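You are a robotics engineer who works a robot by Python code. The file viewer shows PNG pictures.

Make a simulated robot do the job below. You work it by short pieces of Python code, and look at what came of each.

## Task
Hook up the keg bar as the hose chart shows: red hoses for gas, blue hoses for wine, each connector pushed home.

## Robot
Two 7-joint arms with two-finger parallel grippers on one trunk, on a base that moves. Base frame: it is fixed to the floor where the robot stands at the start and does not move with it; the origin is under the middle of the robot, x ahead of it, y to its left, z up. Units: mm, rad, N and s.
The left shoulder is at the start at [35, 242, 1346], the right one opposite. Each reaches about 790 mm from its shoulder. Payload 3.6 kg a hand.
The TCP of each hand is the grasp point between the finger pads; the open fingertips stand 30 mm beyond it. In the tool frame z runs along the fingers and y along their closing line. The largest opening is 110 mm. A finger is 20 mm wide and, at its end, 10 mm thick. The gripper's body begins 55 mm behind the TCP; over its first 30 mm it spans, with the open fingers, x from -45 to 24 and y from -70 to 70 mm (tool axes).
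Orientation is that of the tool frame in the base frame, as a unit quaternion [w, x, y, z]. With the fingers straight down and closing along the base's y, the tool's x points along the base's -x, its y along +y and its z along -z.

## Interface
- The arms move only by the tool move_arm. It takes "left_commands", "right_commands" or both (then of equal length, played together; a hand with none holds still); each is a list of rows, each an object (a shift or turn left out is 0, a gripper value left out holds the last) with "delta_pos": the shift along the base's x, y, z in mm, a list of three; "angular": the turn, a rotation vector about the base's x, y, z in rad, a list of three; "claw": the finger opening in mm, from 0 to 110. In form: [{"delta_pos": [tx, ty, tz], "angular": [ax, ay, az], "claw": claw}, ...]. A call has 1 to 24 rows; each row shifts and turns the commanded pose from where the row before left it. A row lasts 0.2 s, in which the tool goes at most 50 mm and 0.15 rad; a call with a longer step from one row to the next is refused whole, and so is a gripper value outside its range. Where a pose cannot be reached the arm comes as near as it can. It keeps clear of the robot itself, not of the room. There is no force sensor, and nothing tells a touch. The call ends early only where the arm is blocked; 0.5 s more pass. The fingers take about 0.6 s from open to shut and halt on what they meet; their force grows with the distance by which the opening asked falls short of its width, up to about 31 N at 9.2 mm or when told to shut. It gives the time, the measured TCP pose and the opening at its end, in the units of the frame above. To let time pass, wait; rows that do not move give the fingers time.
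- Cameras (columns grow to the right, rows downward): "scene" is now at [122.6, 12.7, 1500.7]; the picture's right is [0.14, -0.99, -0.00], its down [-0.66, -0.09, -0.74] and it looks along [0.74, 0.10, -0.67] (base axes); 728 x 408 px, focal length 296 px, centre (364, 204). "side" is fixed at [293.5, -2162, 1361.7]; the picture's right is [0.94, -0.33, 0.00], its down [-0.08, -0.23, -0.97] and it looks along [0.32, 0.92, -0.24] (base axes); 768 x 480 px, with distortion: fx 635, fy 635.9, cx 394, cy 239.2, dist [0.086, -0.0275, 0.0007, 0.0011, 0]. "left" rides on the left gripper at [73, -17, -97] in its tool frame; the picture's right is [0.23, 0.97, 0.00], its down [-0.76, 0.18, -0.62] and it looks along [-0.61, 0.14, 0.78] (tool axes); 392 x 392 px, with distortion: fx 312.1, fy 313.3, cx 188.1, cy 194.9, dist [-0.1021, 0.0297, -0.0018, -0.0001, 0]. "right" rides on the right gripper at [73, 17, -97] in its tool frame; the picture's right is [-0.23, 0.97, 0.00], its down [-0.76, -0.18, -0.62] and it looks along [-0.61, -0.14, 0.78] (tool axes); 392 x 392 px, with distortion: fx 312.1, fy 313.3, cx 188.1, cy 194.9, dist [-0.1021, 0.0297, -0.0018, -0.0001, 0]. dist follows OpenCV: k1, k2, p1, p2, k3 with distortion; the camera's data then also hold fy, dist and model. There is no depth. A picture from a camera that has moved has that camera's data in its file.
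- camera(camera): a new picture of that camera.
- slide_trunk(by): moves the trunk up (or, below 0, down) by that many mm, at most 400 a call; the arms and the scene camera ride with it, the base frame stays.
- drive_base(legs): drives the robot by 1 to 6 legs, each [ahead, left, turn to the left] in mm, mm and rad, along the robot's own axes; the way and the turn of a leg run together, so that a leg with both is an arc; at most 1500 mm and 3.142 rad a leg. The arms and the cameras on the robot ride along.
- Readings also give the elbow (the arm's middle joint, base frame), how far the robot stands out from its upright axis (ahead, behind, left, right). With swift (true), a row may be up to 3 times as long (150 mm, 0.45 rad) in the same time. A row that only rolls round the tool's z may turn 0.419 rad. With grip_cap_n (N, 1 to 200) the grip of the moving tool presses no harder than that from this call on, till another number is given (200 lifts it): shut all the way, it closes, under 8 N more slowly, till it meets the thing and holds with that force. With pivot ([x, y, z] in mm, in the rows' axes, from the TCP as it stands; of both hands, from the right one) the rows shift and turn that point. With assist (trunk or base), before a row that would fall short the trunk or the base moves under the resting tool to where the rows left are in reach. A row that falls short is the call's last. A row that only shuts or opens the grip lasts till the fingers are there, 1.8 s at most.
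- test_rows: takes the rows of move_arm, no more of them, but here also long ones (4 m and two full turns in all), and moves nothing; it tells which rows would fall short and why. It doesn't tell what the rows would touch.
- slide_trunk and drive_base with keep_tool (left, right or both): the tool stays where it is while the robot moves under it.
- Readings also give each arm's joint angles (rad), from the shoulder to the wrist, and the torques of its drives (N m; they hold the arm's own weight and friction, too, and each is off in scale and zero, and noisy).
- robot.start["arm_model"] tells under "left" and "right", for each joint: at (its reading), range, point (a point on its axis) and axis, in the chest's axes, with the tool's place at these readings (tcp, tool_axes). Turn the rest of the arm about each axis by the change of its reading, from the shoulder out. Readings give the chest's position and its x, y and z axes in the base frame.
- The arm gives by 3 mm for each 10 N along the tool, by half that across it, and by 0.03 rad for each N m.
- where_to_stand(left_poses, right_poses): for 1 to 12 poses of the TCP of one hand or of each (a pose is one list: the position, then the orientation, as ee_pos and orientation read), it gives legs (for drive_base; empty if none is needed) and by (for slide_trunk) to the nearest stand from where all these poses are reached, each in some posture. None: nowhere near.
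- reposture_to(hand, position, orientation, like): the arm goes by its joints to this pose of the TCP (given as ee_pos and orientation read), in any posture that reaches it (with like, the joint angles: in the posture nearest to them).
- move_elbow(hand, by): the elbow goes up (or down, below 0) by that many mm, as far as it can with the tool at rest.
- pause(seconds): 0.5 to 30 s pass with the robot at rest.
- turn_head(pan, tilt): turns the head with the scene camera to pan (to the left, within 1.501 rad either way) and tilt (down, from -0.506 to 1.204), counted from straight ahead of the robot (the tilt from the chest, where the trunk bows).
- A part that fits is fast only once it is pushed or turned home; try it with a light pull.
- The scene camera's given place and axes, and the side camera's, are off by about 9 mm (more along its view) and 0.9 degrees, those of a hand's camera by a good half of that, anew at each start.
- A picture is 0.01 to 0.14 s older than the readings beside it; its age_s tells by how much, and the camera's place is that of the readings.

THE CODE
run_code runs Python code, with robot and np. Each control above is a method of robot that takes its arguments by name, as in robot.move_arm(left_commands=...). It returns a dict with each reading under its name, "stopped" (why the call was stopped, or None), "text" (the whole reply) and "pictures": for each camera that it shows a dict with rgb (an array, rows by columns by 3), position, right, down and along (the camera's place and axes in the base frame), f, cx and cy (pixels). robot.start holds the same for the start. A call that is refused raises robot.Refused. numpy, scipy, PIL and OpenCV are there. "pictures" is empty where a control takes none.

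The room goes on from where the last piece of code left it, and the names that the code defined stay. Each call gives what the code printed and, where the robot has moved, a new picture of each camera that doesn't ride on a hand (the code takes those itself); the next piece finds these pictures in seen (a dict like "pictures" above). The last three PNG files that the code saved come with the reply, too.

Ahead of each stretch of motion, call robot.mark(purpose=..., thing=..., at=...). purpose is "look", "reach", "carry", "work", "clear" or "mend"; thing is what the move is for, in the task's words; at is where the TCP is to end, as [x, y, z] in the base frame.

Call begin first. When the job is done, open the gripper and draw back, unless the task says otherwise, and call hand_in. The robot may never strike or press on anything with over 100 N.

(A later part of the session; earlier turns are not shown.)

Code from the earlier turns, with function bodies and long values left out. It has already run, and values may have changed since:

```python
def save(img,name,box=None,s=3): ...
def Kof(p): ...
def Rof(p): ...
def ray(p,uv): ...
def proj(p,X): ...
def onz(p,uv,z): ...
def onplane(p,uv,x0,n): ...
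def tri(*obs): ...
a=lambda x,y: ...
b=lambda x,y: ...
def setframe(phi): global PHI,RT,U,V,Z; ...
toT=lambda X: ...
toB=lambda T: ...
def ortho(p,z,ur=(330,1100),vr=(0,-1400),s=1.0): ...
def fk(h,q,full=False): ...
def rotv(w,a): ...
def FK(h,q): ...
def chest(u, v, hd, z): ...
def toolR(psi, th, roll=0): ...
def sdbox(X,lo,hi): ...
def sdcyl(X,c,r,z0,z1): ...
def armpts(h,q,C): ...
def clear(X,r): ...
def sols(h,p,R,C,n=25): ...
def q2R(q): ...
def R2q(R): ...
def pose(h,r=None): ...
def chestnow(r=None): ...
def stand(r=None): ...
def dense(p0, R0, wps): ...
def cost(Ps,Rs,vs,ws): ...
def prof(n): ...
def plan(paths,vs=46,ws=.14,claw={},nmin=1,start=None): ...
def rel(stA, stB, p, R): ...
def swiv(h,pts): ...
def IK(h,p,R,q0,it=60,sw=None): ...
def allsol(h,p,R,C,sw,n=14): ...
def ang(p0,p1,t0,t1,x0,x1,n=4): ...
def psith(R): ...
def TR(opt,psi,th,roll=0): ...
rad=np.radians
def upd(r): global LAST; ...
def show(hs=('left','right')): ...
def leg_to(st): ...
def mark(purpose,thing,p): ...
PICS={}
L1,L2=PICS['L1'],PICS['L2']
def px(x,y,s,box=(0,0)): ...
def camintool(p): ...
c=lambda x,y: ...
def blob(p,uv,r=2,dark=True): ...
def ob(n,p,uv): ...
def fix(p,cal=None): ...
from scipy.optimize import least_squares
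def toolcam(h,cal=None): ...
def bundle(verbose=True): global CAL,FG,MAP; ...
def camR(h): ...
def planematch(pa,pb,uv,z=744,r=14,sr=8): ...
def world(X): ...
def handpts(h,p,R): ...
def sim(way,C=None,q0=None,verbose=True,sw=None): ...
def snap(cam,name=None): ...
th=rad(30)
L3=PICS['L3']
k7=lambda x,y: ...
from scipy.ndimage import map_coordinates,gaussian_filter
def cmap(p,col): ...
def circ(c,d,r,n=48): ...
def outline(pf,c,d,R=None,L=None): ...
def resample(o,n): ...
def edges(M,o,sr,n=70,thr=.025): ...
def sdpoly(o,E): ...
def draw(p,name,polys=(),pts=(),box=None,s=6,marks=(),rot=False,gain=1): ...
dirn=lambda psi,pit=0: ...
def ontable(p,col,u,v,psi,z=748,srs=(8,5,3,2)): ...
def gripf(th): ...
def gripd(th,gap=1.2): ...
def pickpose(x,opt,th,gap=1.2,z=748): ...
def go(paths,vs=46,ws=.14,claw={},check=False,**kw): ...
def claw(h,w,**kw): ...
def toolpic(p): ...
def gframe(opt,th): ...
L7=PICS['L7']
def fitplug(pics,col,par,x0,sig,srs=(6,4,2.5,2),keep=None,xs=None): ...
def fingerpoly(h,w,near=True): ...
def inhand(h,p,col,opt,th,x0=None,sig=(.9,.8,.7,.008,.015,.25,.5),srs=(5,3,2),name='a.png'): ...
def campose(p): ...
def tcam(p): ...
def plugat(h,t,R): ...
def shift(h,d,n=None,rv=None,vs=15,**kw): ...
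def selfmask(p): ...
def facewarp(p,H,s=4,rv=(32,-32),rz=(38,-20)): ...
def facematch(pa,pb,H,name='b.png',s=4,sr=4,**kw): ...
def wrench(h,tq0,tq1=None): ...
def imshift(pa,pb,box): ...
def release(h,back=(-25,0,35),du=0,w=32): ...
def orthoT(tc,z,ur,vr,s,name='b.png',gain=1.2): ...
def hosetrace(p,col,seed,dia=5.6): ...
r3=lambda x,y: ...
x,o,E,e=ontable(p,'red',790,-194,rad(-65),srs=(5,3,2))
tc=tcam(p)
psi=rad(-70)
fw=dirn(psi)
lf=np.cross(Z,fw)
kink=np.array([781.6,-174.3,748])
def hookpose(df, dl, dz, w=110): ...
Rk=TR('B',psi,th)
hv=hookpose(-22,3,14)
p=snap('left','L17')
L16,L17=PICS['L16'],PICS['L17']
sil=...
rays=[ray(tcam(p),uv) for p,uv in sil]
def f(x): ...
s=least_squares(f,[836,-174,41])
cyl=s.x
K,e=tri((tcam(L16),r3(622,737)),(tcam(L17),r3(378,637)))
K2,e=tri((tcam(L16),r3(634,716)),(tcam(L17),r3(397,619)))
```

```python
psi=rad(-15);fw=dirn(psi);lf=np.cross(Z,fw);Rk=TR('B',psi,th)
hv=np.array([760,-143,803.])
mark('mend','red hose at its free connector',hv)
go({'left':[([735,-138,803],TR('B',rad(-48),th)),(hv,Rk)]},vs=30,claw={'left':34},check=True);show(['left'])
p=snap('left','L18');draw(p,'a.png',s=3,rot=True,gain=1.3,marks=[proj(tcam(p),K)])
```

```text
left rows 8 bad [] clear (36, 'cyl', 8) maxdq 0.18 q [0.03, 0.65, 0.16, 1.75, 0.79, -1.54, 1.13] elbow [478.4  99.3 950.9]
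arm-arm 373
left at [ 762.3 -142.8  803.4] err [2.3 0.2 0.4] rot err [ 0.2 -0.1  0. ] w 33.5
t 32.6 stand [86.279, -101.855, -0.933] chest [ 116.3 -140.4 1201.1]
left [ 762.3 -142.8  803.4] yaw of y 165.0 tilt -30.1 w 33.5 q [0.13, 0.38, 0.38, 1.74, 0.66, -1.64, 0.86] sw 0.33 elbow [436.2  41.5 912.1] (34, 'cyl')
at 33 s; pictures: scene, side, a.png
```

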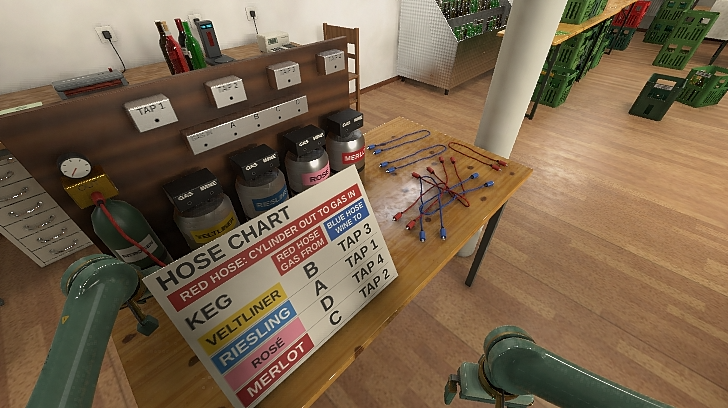

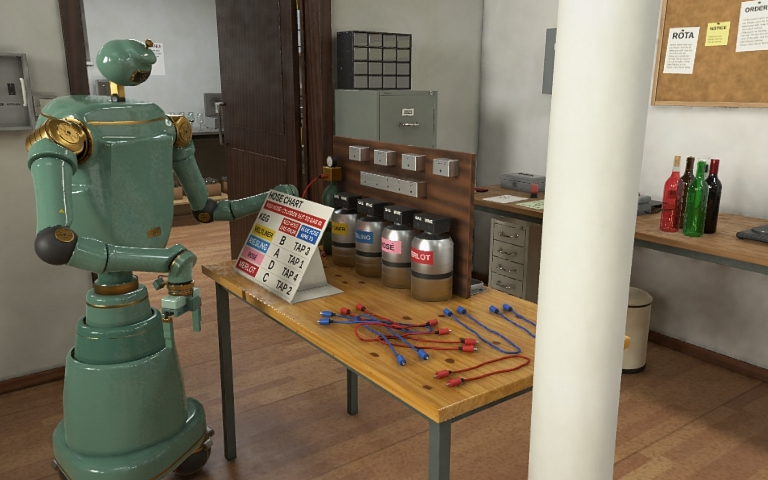

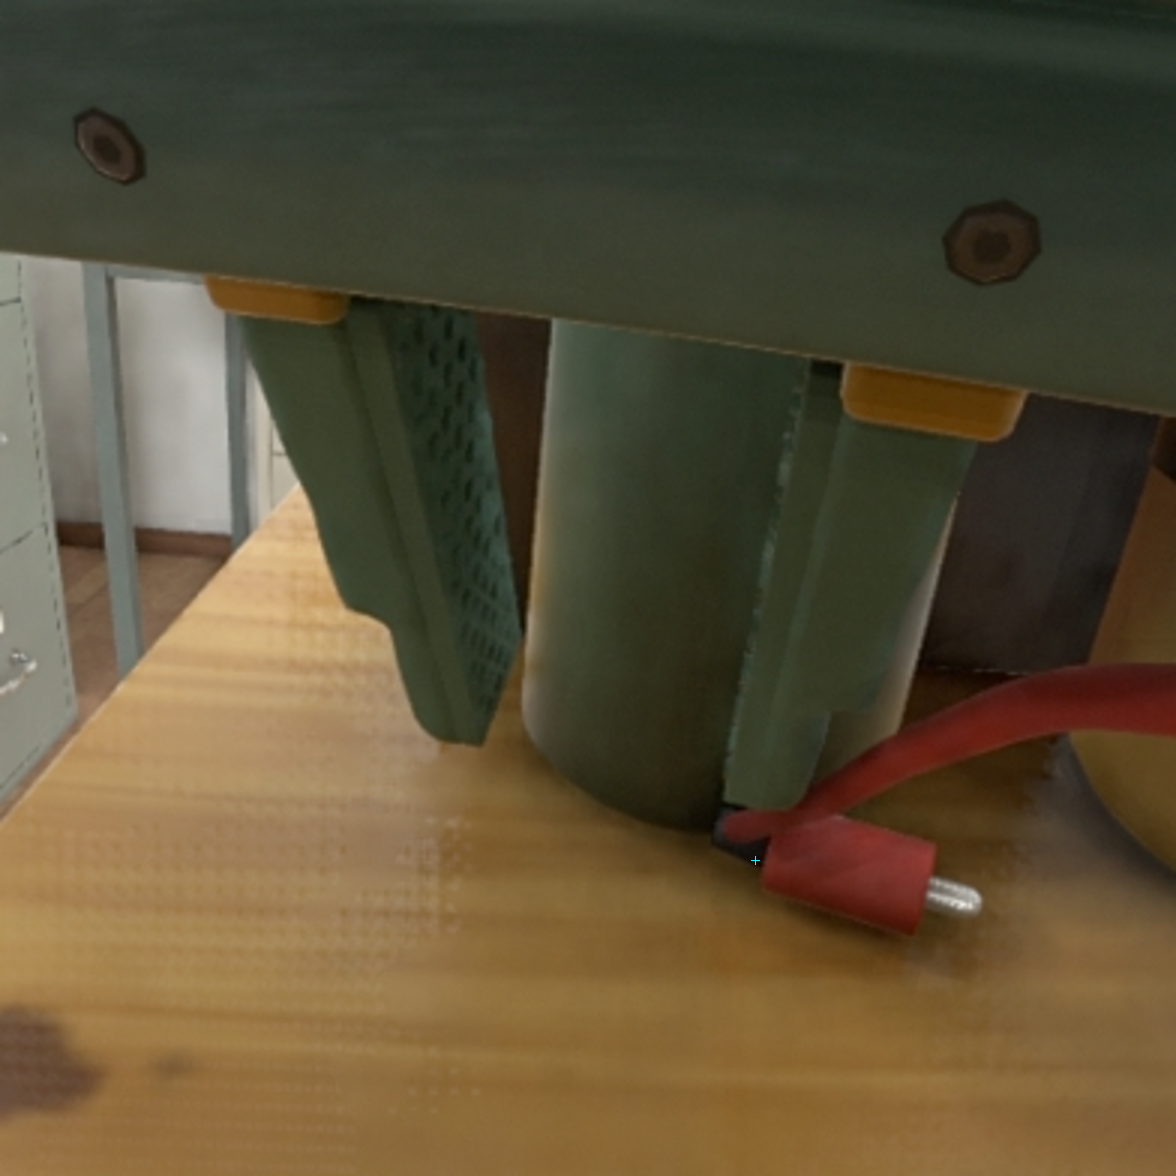

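```python
L18=PICS['L18'];tc=tcam(L18)
a0,a1=onz(tc,r3(728,828),748),onz(tc,r3(980,905),748);print('kink',a0,'tip',a1,np.degrees(np.arctan2(*(a1-a0)[1::-1])),np.linalg.norm(a1-a0))
x,o,E,e=ontable(L18,'red',*((a0+a1)/2)[:2],np.arctan2(*(a1-a0)[1::-1]),srs=(5,3,2));print(x,np.degrees(x[2]))
H=hosetrace(L18,'red',[r3(*q) for q in [(830,797),(870,772),(920,745),(980,720),(1050,702),(1120,698),(1160,700)]],5.35)
draw(L18,'a.png',[o],[E],(0,70,180,190),6,rot=True,gain=1.4)
save(snap('scene')['rgb'],'b.png',(40,150,240,370),5)
draw(snap('side'),'c.png',box=(270,150,370,290),s=7,gain=1.4);
```

```text
kink [ 789.2 -171.2  748. ] tip [ 771.6 -210.8  748. ] -113.93818295986952 43.25925200483393
[ 778.9 -191.4   -2. ] -113.81370171956902
[114.8 125.8] w px 12.4 [ 769.9 -180.2  768.7]
[101.5 134.2] w px 14.2 [ 756.3 -179.2  781.9]
[ 84.8 143.2] w px 15.0 [ 751.4 -182.5  789.2]
[ 64.8 151.5] w px 15.8 [ 746.4 -186.4  795.7]
[ 41.5 157.5] w px 19.2 [ 729.9 -182.8  807.6]
[ 18.2 158.8] w px 20.4 [ 724.5 -185.6  811.4]
[  4.8 158.2] w px 20.6 [ 723.1 -188.4  812.1]
at 33 s; pictures: a.png, b.png, c.png
```

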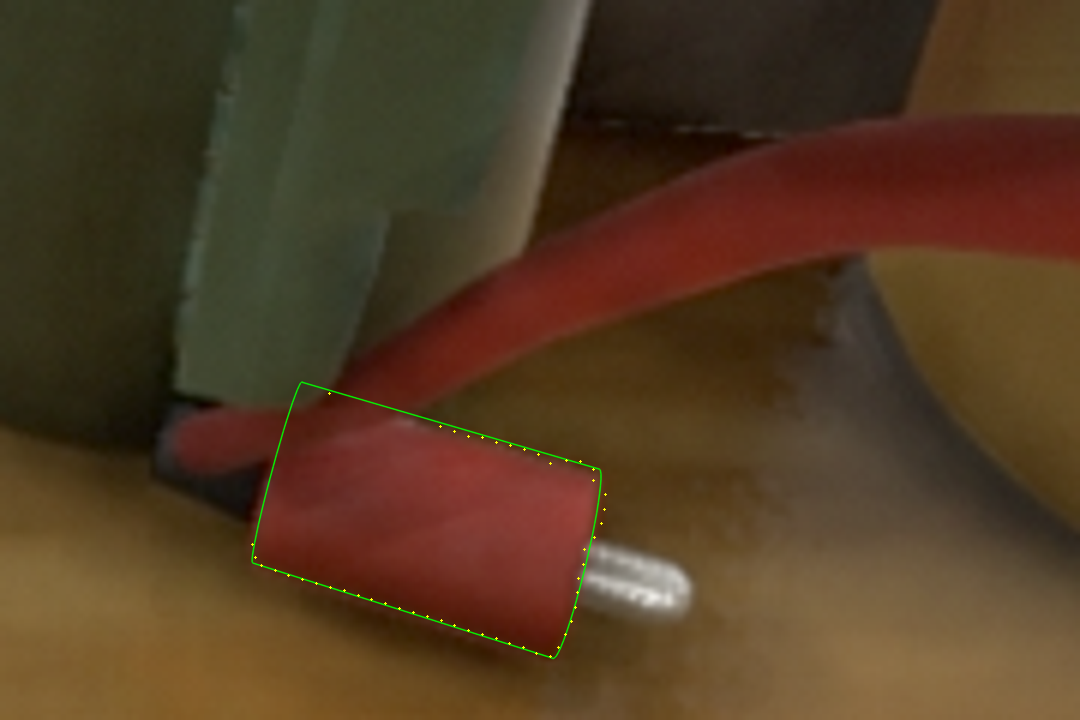

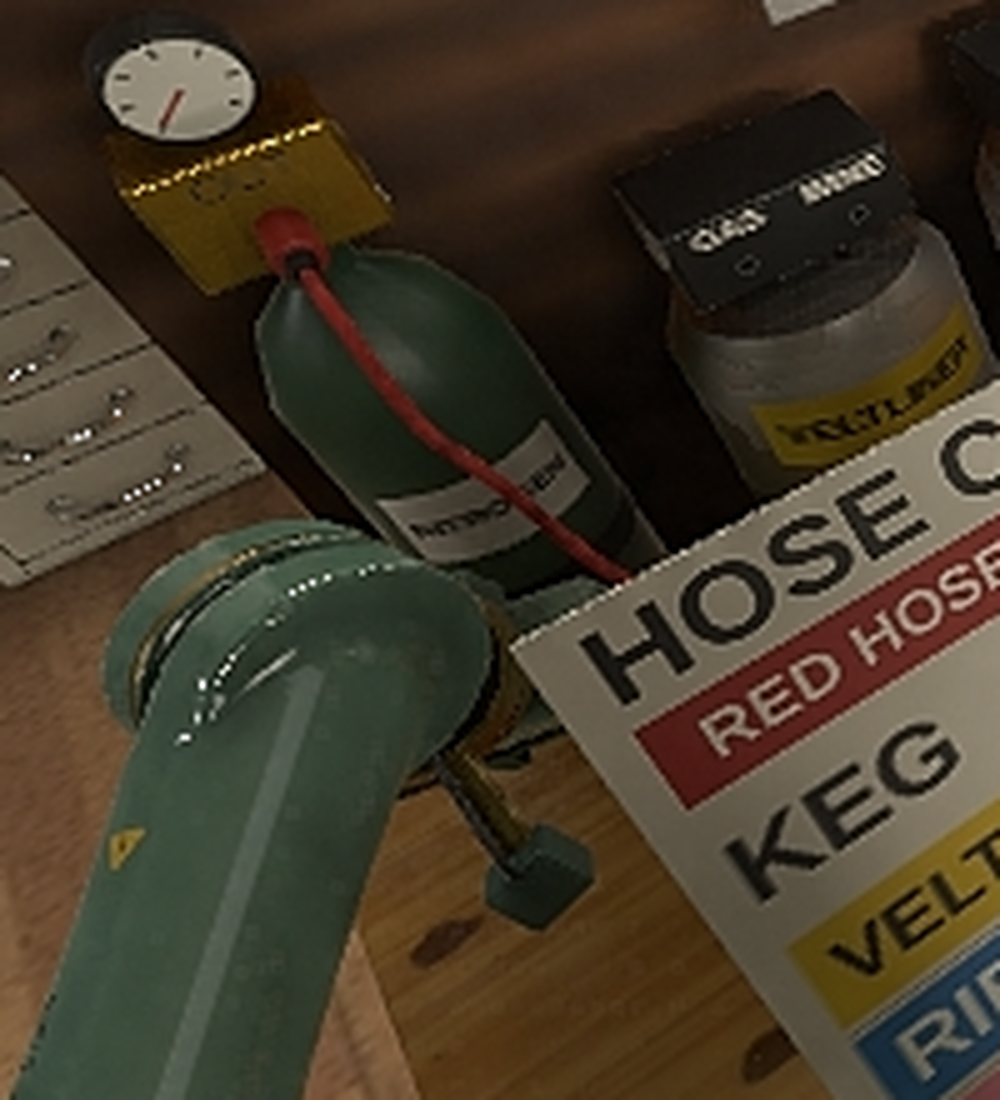

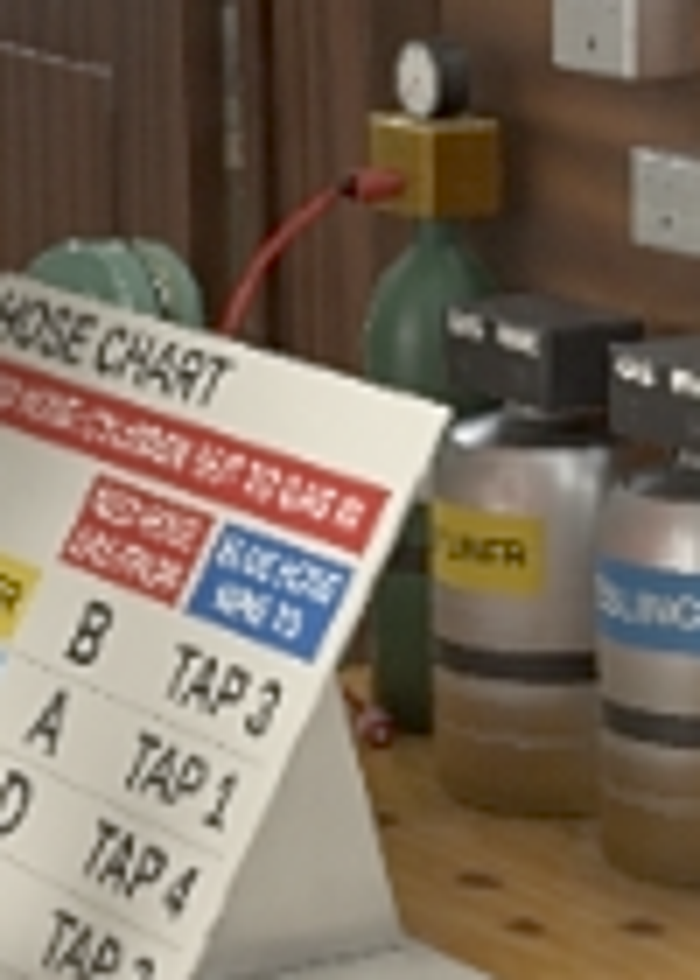

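```python
pp=np.array([757,-177,791.])
mark('mend','red hose at its free connector',pp)
go({'left':[([769,-148,814],Rk),([766,-178,812],Rk),(pp,Rk)]},vs=18,check=True);show(['left'])
p=snap('left','L19');draw(p,'a.png',s=3,rot=True,gain=1.3);
```

```text
left rows 5 bad [] clear (19, 'cyl', 3) maxdq 0.05 q [0.18, 0.37, 0.28, 1.68, 0.6, -1.6, 0.92] elbow [442.   26.6 911.7]
arm-arm 373
left at [ 756.  -177.9  789.8] err [-1.  -0.9 -1.2] rot err [ 0.2 -0.2  0. ] w 33.5
t 34.1 stand [86.279, -101.855, -0.933] chest [ 116.3 -140.5 1201.1]
left [ 756.  -177.9  789.8] yaw of y 165.0 tilt -30.2 w 33.5 q [0.19, 0.34, 0.29, 1.68, 0.58, -1.6, 0.9] sw 0.29 elbow [437.4  18.8 909.4] (28, 'cyl')
at 34 s; pictures: scene, side, a.png
```

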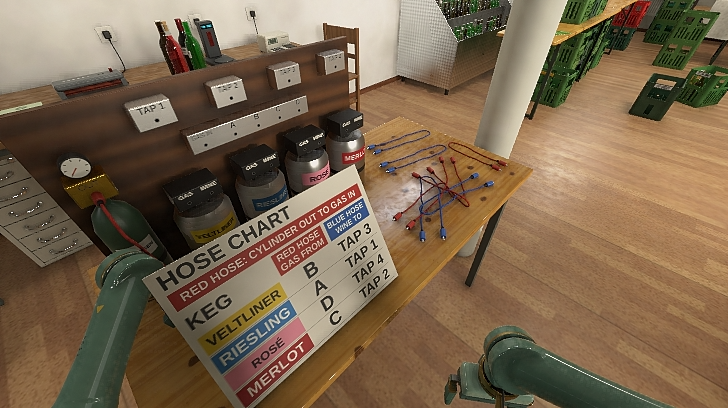

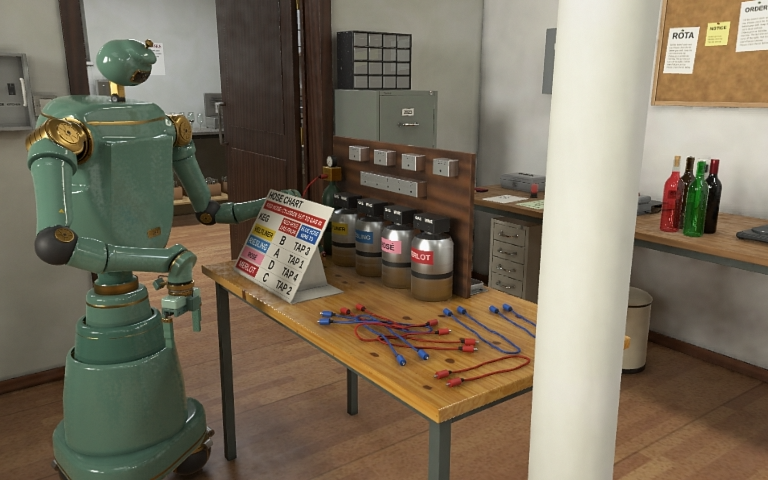

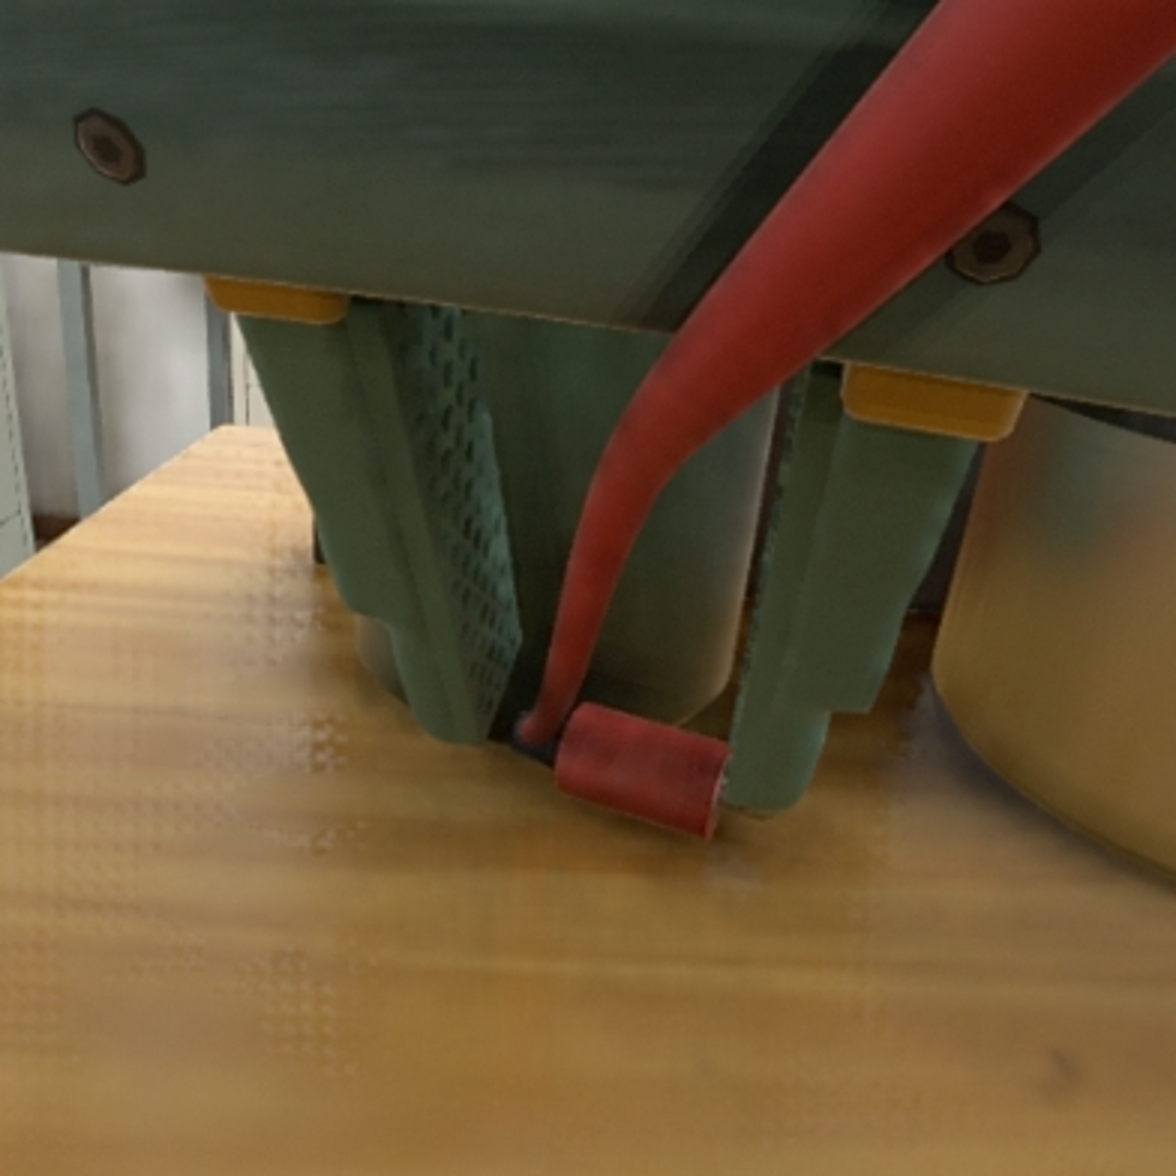

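```python
claw('left',0)
mark('mend','free connector of the red hose',[722,-146,834])
go({'left':[([748,-162,832],Rk),([722,-146,834],Rk)]},vs=20,check=True);show(['left'])
p=snap('left','L20');draw(p,'a.png',s=3,rot=True,gain=1.3);
```

```text
left width 4.4
left rows 5 bad [] clear (16, 'chart', 5) maxdq 0.08 q [0.07, 0.32, 0.39, 1.96, 0.72, -1.83, 0.97] elbow [413.5  45.7 904.6]
arm-arm 373
left at [ 722.4 -144.   835.2] err [0.4 2.  1.2] rot err [-0.1  0.3 -0.1] w 4.4
t 36.4 stand [86.279, -101.855, -0.933] chest [ 116.3 -140.4 1201. ]
left [ 722.4 -144.   835.2] yaw of y 164.9 tilt -29.8 w 4.4 q [0.08, 0.29, 0.41, 1.96, 0.71, -1.84, 0.94] sw 0.26 elbow [406.7  38.6 902.8] (18, 'chart')
at 37 s; pictures: scene, side, a.png
```

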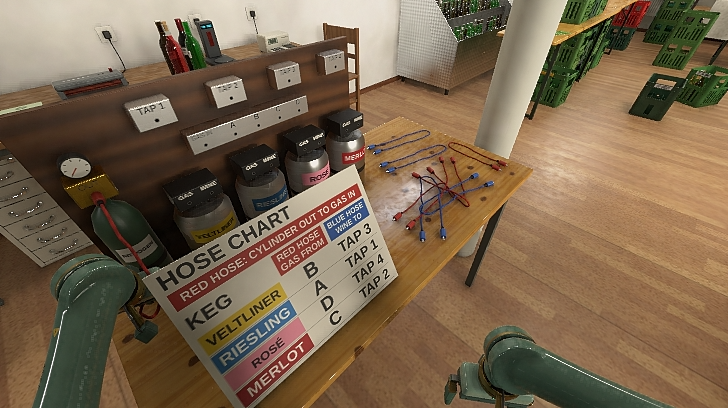

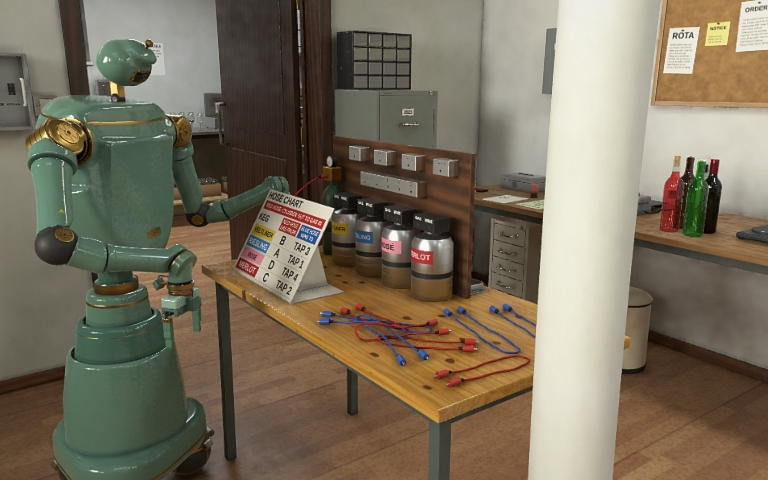

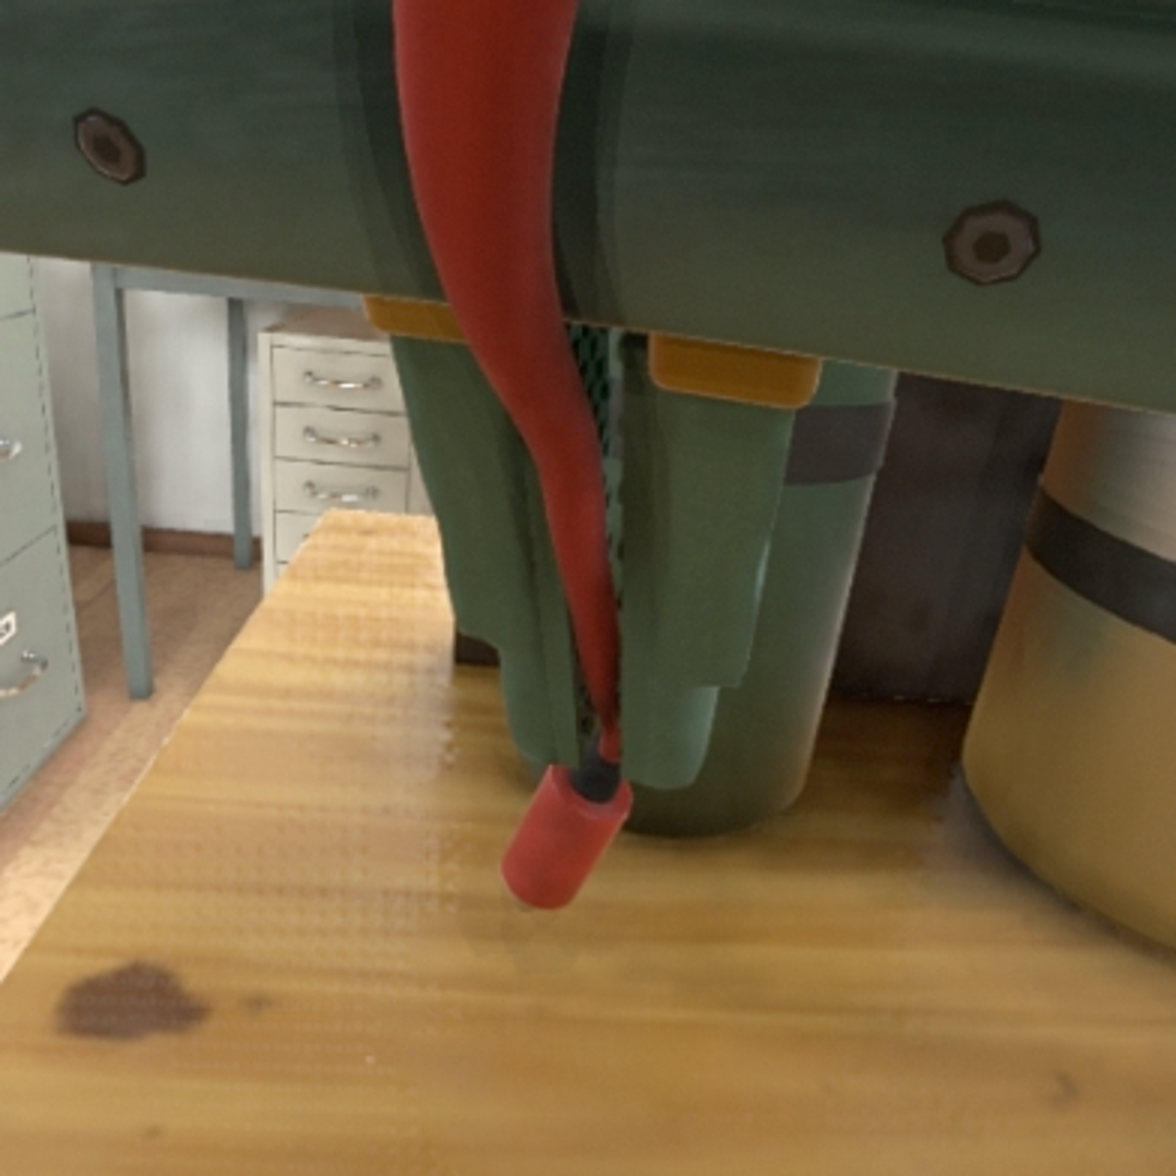

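```python
mark('mend','free connector of the red hose',[694,-133,783])
go({'left':[([694,-133,783],Rk)]},vs=16,check=True);show(['left'])
p=snap('left','L21');draw(p,'a.png',s=3,rot=True,gain=1.3);
save(snap('scene')['rgb'],'b.png',(40,150,240,370),4)
```

```text
left rows 5 bad [] clear (17, 'chart', 1) maxdq 0.06 q [-0.04, 0.21, 0.4, 1.94, 0.57, -1.62, 0.85] elbow [368.8  54.9 896. ]
arm-arm 373
left at [ 692.9 -133.3  781.7] err [-1.1 -0.3 -1.3] rot err [-0.2  0.  -0.1] w 4.4
t 38.4 stand [86.279, -101.855, -0.933] chest [ 116.1 -140.4 1201.1]
left [ 692.9 -133.3  781.7] yaw of y 164.9 tilt -30.0 w 4.4 q [-0.05, 0.25, 0.37, 1.93, 0.58, -1.61, 0.9] sw 0.31 elbow [374.   65.1 900.7] (23, 'chart')
at 39 s; pictures: scene, side, a.png, b.png
```

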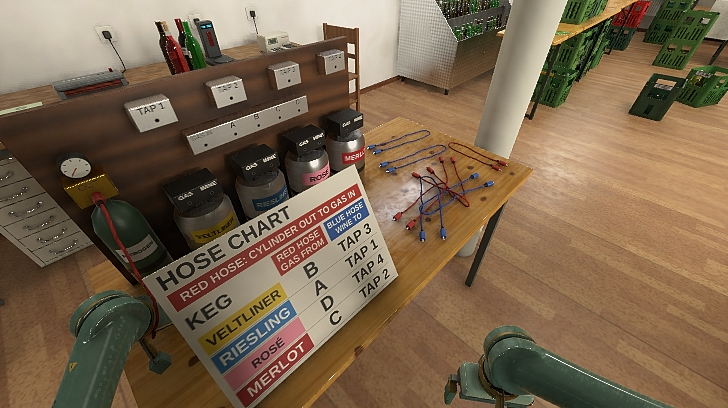

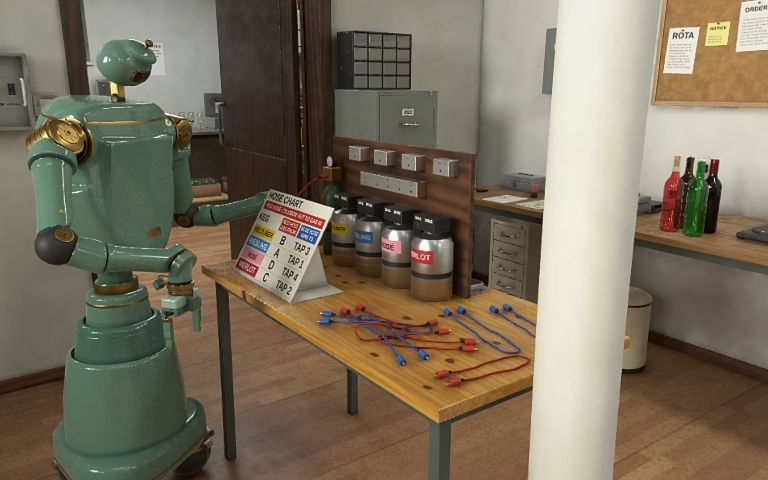

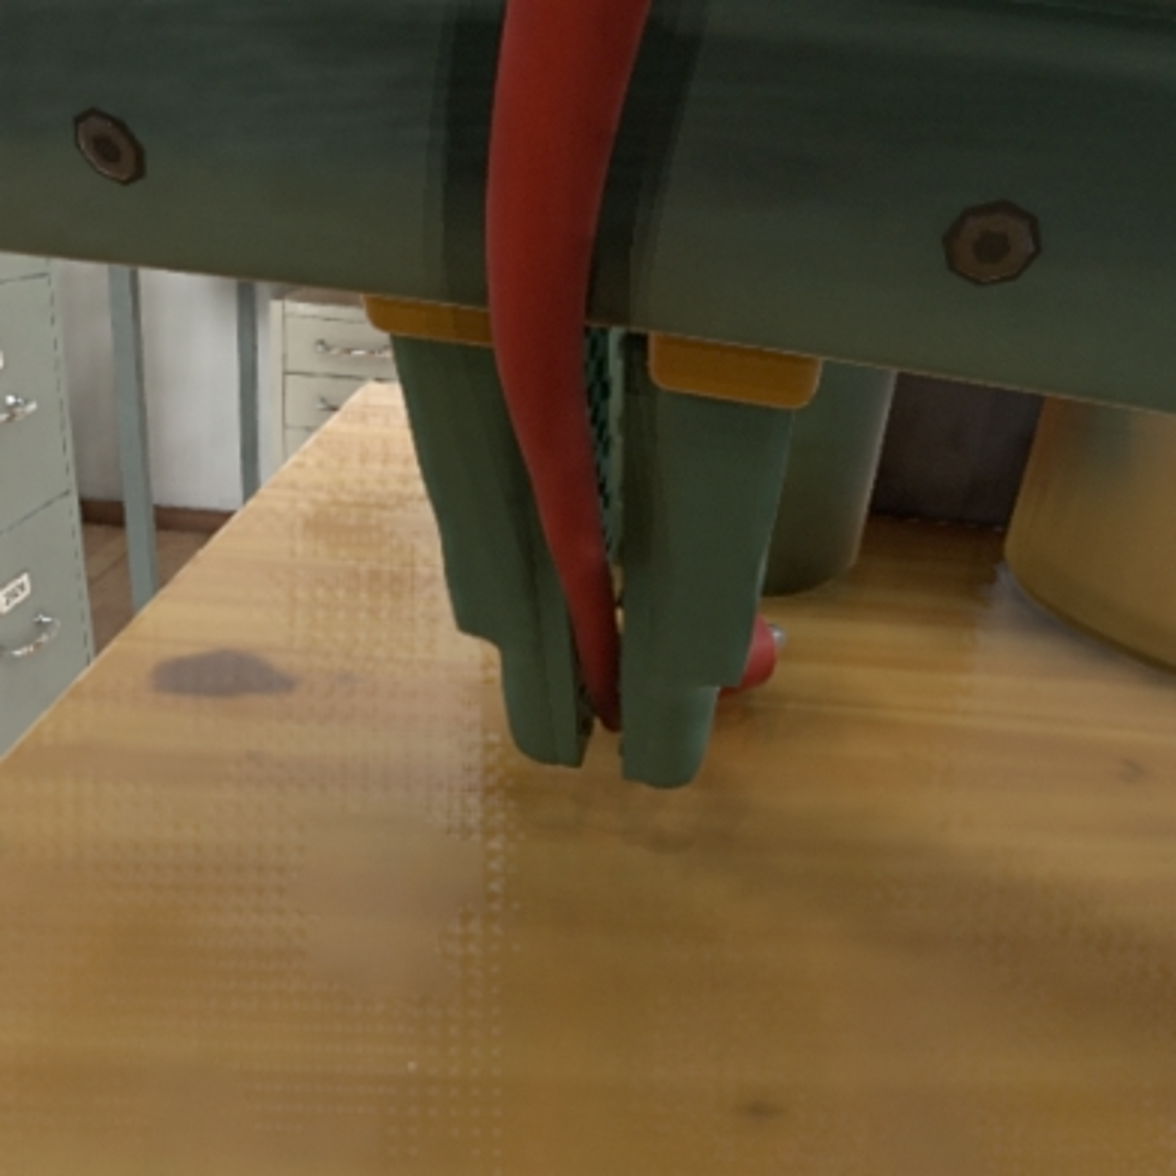

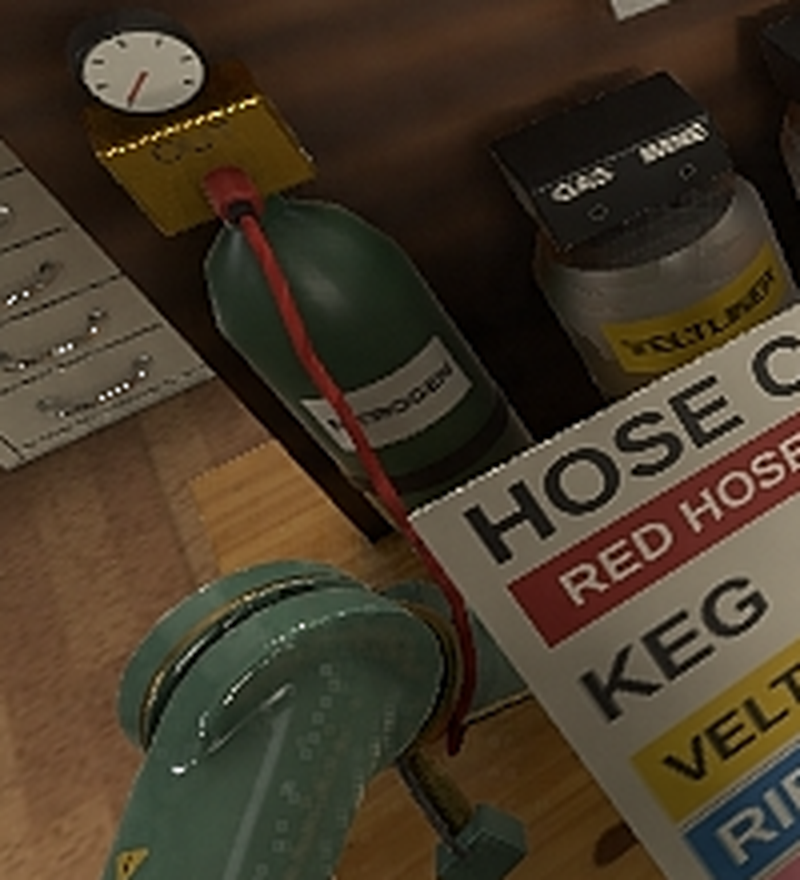

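```python
print('tip',onz(tcam(PICS['L21']),r3(785,635),748))
claw('left',40)
p=snap('left','L22');draw(p,'a.png',s=3,rot=True,gain=1.3);
```

```text
tip [ 757.9 -176.5  748. ]
left width 40.6
at 39 s; pictures: scene, side, a.png
```

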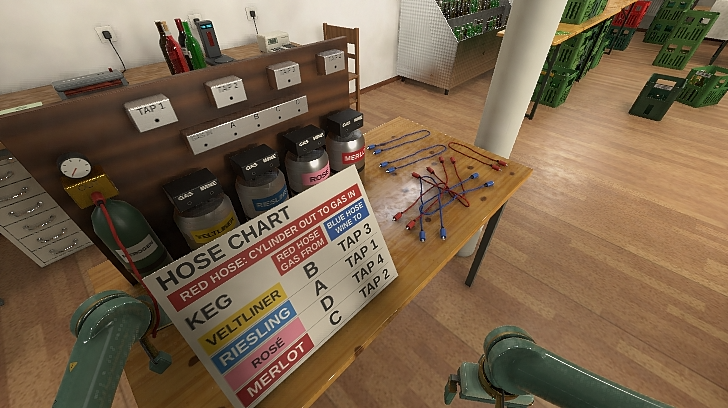

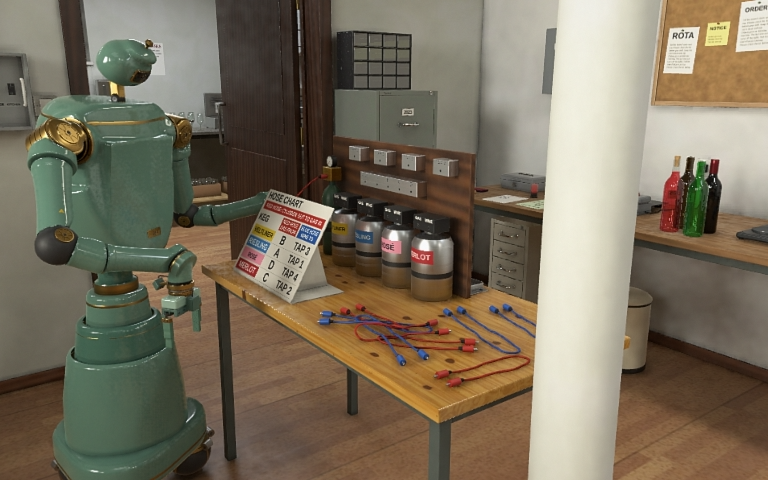

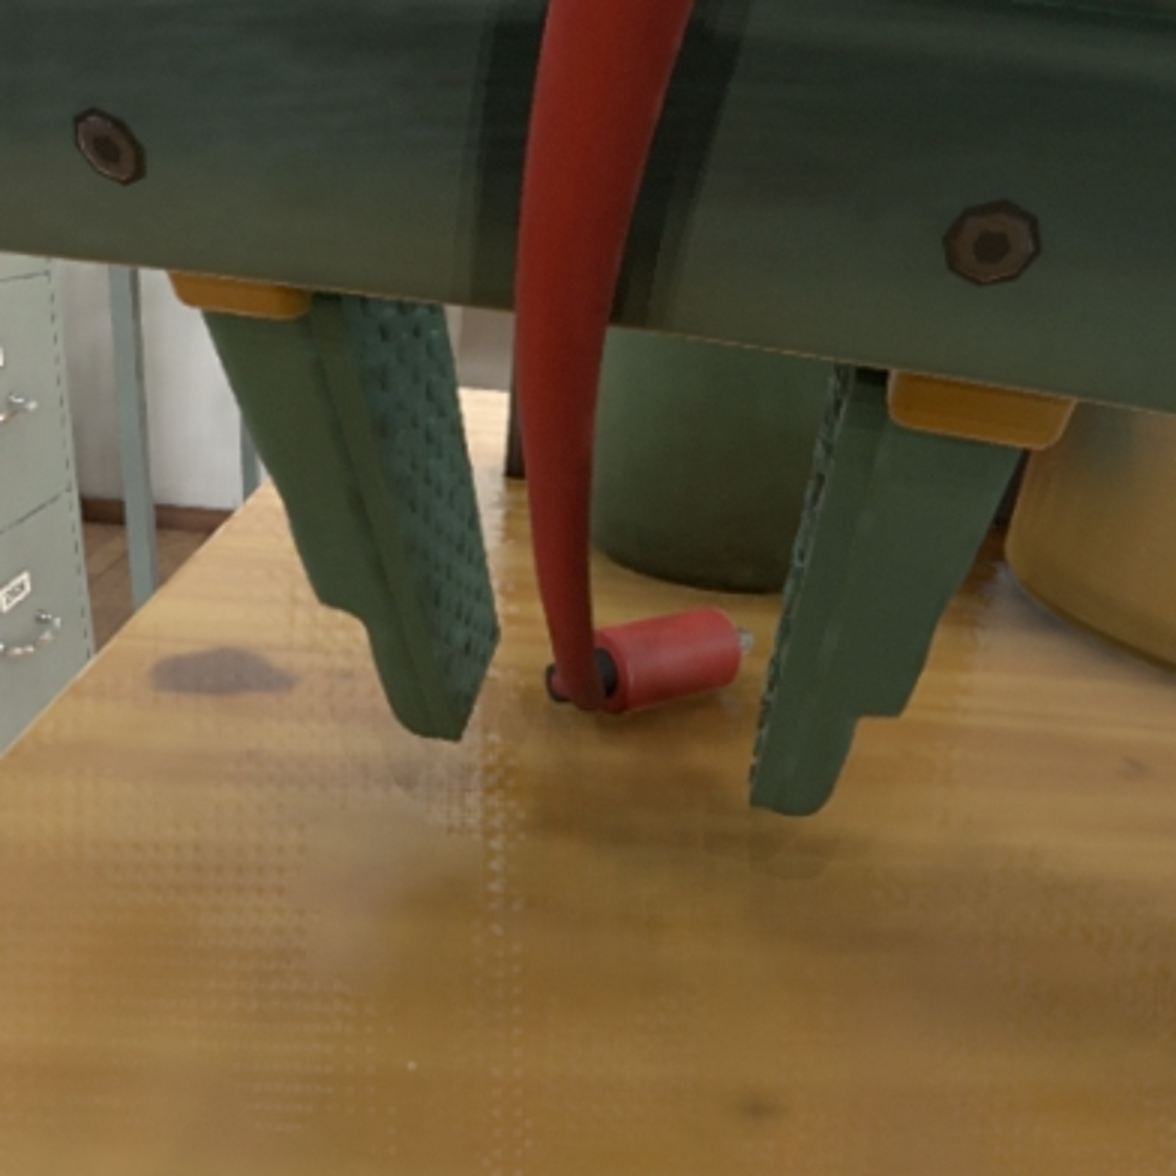

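```python
p=PICS['L22'];tc=tcam(p)
a0,a1=onz(tc,r3(558,684),748),onz(tc,r3(752,638),748);ps=np.arctan2(*(a1-a0)[1::-1]);print(a0,a1,np.degrees(ps),np.linalg.norm(a1-a0))
x,o,E,e=ontable(p,'red',*((a0+a1)/2)[:2],ps,srs=(4,3,2));print(x,np.degrees(x[2]),e)
draw(p,'b.png',[o],[E],(110,110,230,200),7,rot=True,gain=1.3)
pg,Rg=pickpose(x,'B',th);print(pg)
mid=pg-dirn(x[2])*16+[0,0,5]
mark('reach','free connector of the red hose',pg)
go({'left':[(mid,Rg),(pg,Rg)]},vs=12,ws=.12,check=True);show(['left'])
p=snap('left','L23');x2,o,E,e=ontable(p,'red',*x);print(x2,np.degrees(x2[2]),e)
draw(p,'a.png',[o],[E],(100,60,340,260),5,rot=True,gain=1.3);
```

```text
[ 729.1 -130.1  748. ] [ 753.8 -168.5  748. ] -57.33688253922466 45.664106980672834
[ 742.4 -149.8   -1. ] -58.577607395527444 0.5570385009530869
[ 735.  -137.7  772.2]
left rows 9 bad [] clear (23, 'chart', 0) maxdq 0.17 q [0.06, 0.35, 0.55, 1.65, 1.09, -1.57, -0.12] elbow [421.1  57.9 909.7]
arm-arm 373
left at [ 735.8 -137.3  771.8] err [ 0.8  0.5 -0.4] rot err [-0.3  0.1  0. ] w 40.6
t 41.4 stand [86.279, -101.855, -0.933] chest [ 115.6 -139.4 1199.9]
left [ 735.8 -137.3  771.8] yaw of y 121.4 tilt -30.3 w 40.6 q [-0.09, 0.66, 0.29, 1.64, 1.2, -1.26, 0.04] sw 0.78 elbow [462.9 126.2 953.8] (45, 'cyl')
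numpy/_core/fromnumeric.py:3860: RuntimeWarning: Mean of empty slice.
  return _methods._mean(a, axis=axis, dtype=dtype,
numpy/_core/_methods.py:144: RuntimeWarning: invalid value encountered in scalar divide
  ret = ret.dtype.type(ret / rcount)
[ 742.4 -149.8   -1. ] -58.577607395527444 nan
at 42 s; pictures: scene, side, b.png, a.png
```

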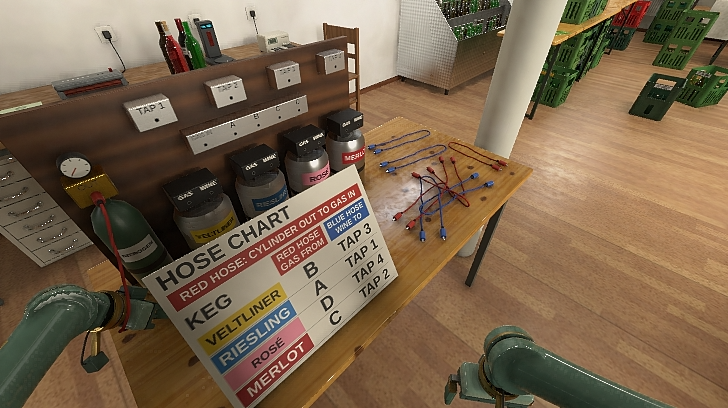

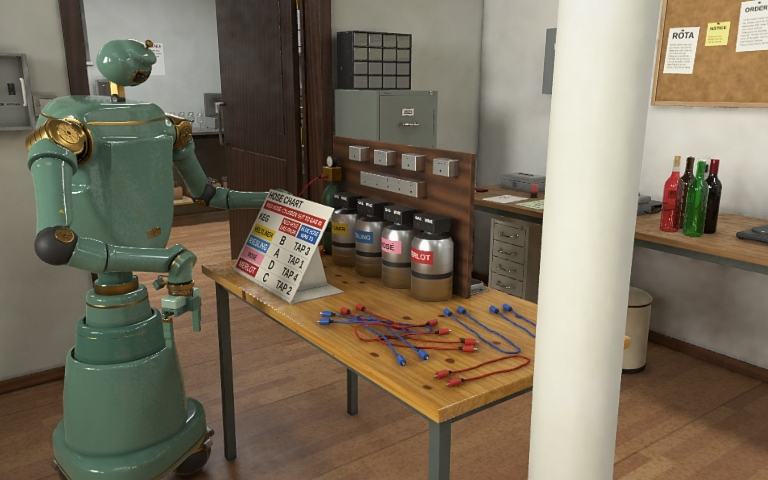

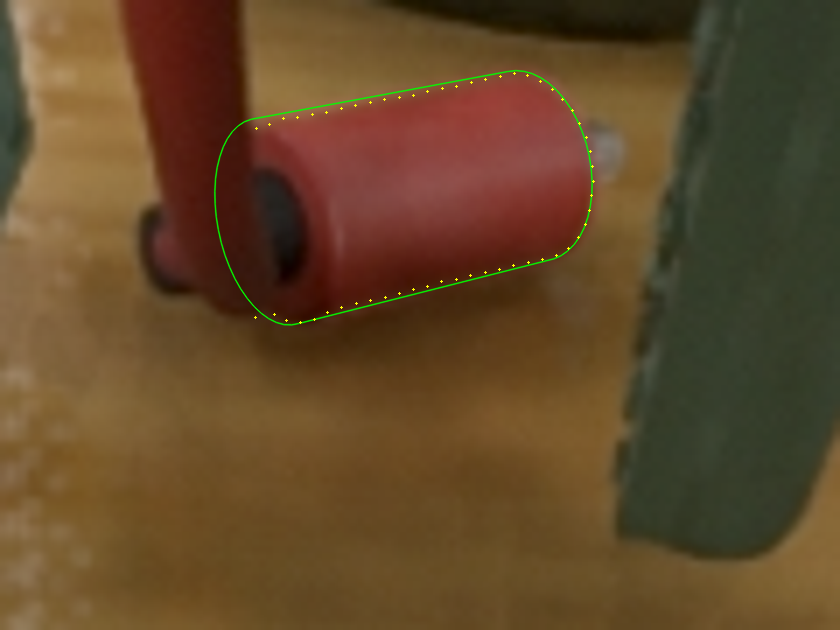

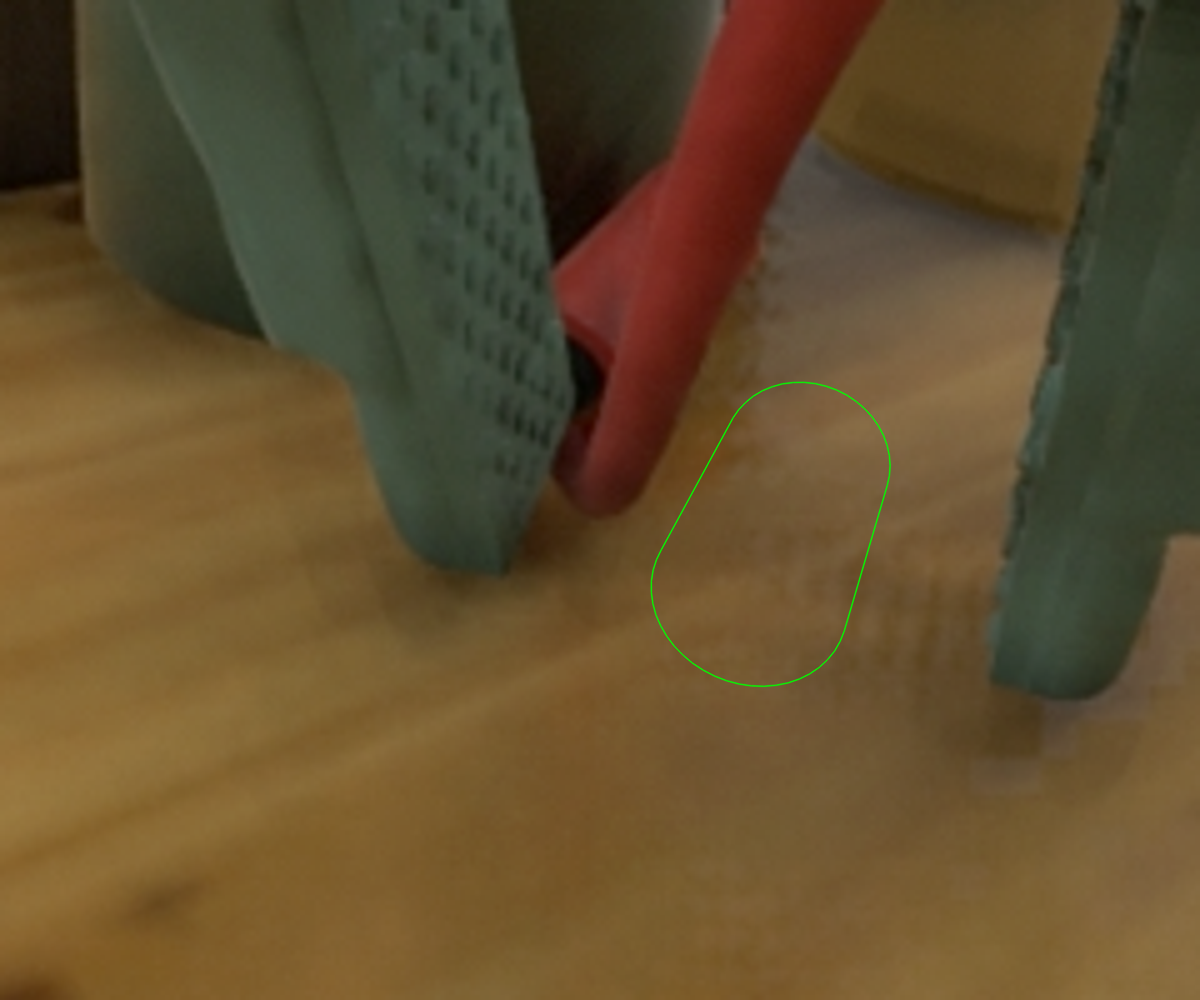

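```python
p=PICS['L23'];tc=tcam(p)
r5=lambda x,y:(339-(x/5-.5),259-(y/5-.5))
print('rear face',onz(tc,r5(575,372),748),'front top',onz(tc,r5(700,165),755),'hose bend',onz(tc,r5(603,490),748),'kink',onz(tc,r5(565,440),748))
t,R=campose(p);print(t,[t+R@np.array([-10,s*20.3,30]) for s in(1,-1)])
draw(p,'a.png',s=3,rot=True,gain=1.3)
draw(p,'b.png',box=(170,160,250,250),s=10,rot=True,gain=1.5)
draw(snap('side'),'c.png',box=(270,150,370,290),s=7,gain=1.4);
```

```text
rear face [ 775.1 -154.5  748. ] front top [ 804.3 -200.1  755. ] hose bend [ 755.1 -140.8  748. ] kink [ 764.2 -144.1  748. ]
[ 736.3 -137.6  771.7] [array([ 766. , -147.3,  750.8]), array([ 731.3, -168.5,  750.9])]
at 44 s; pictures: a.png, b.png, c.png
```

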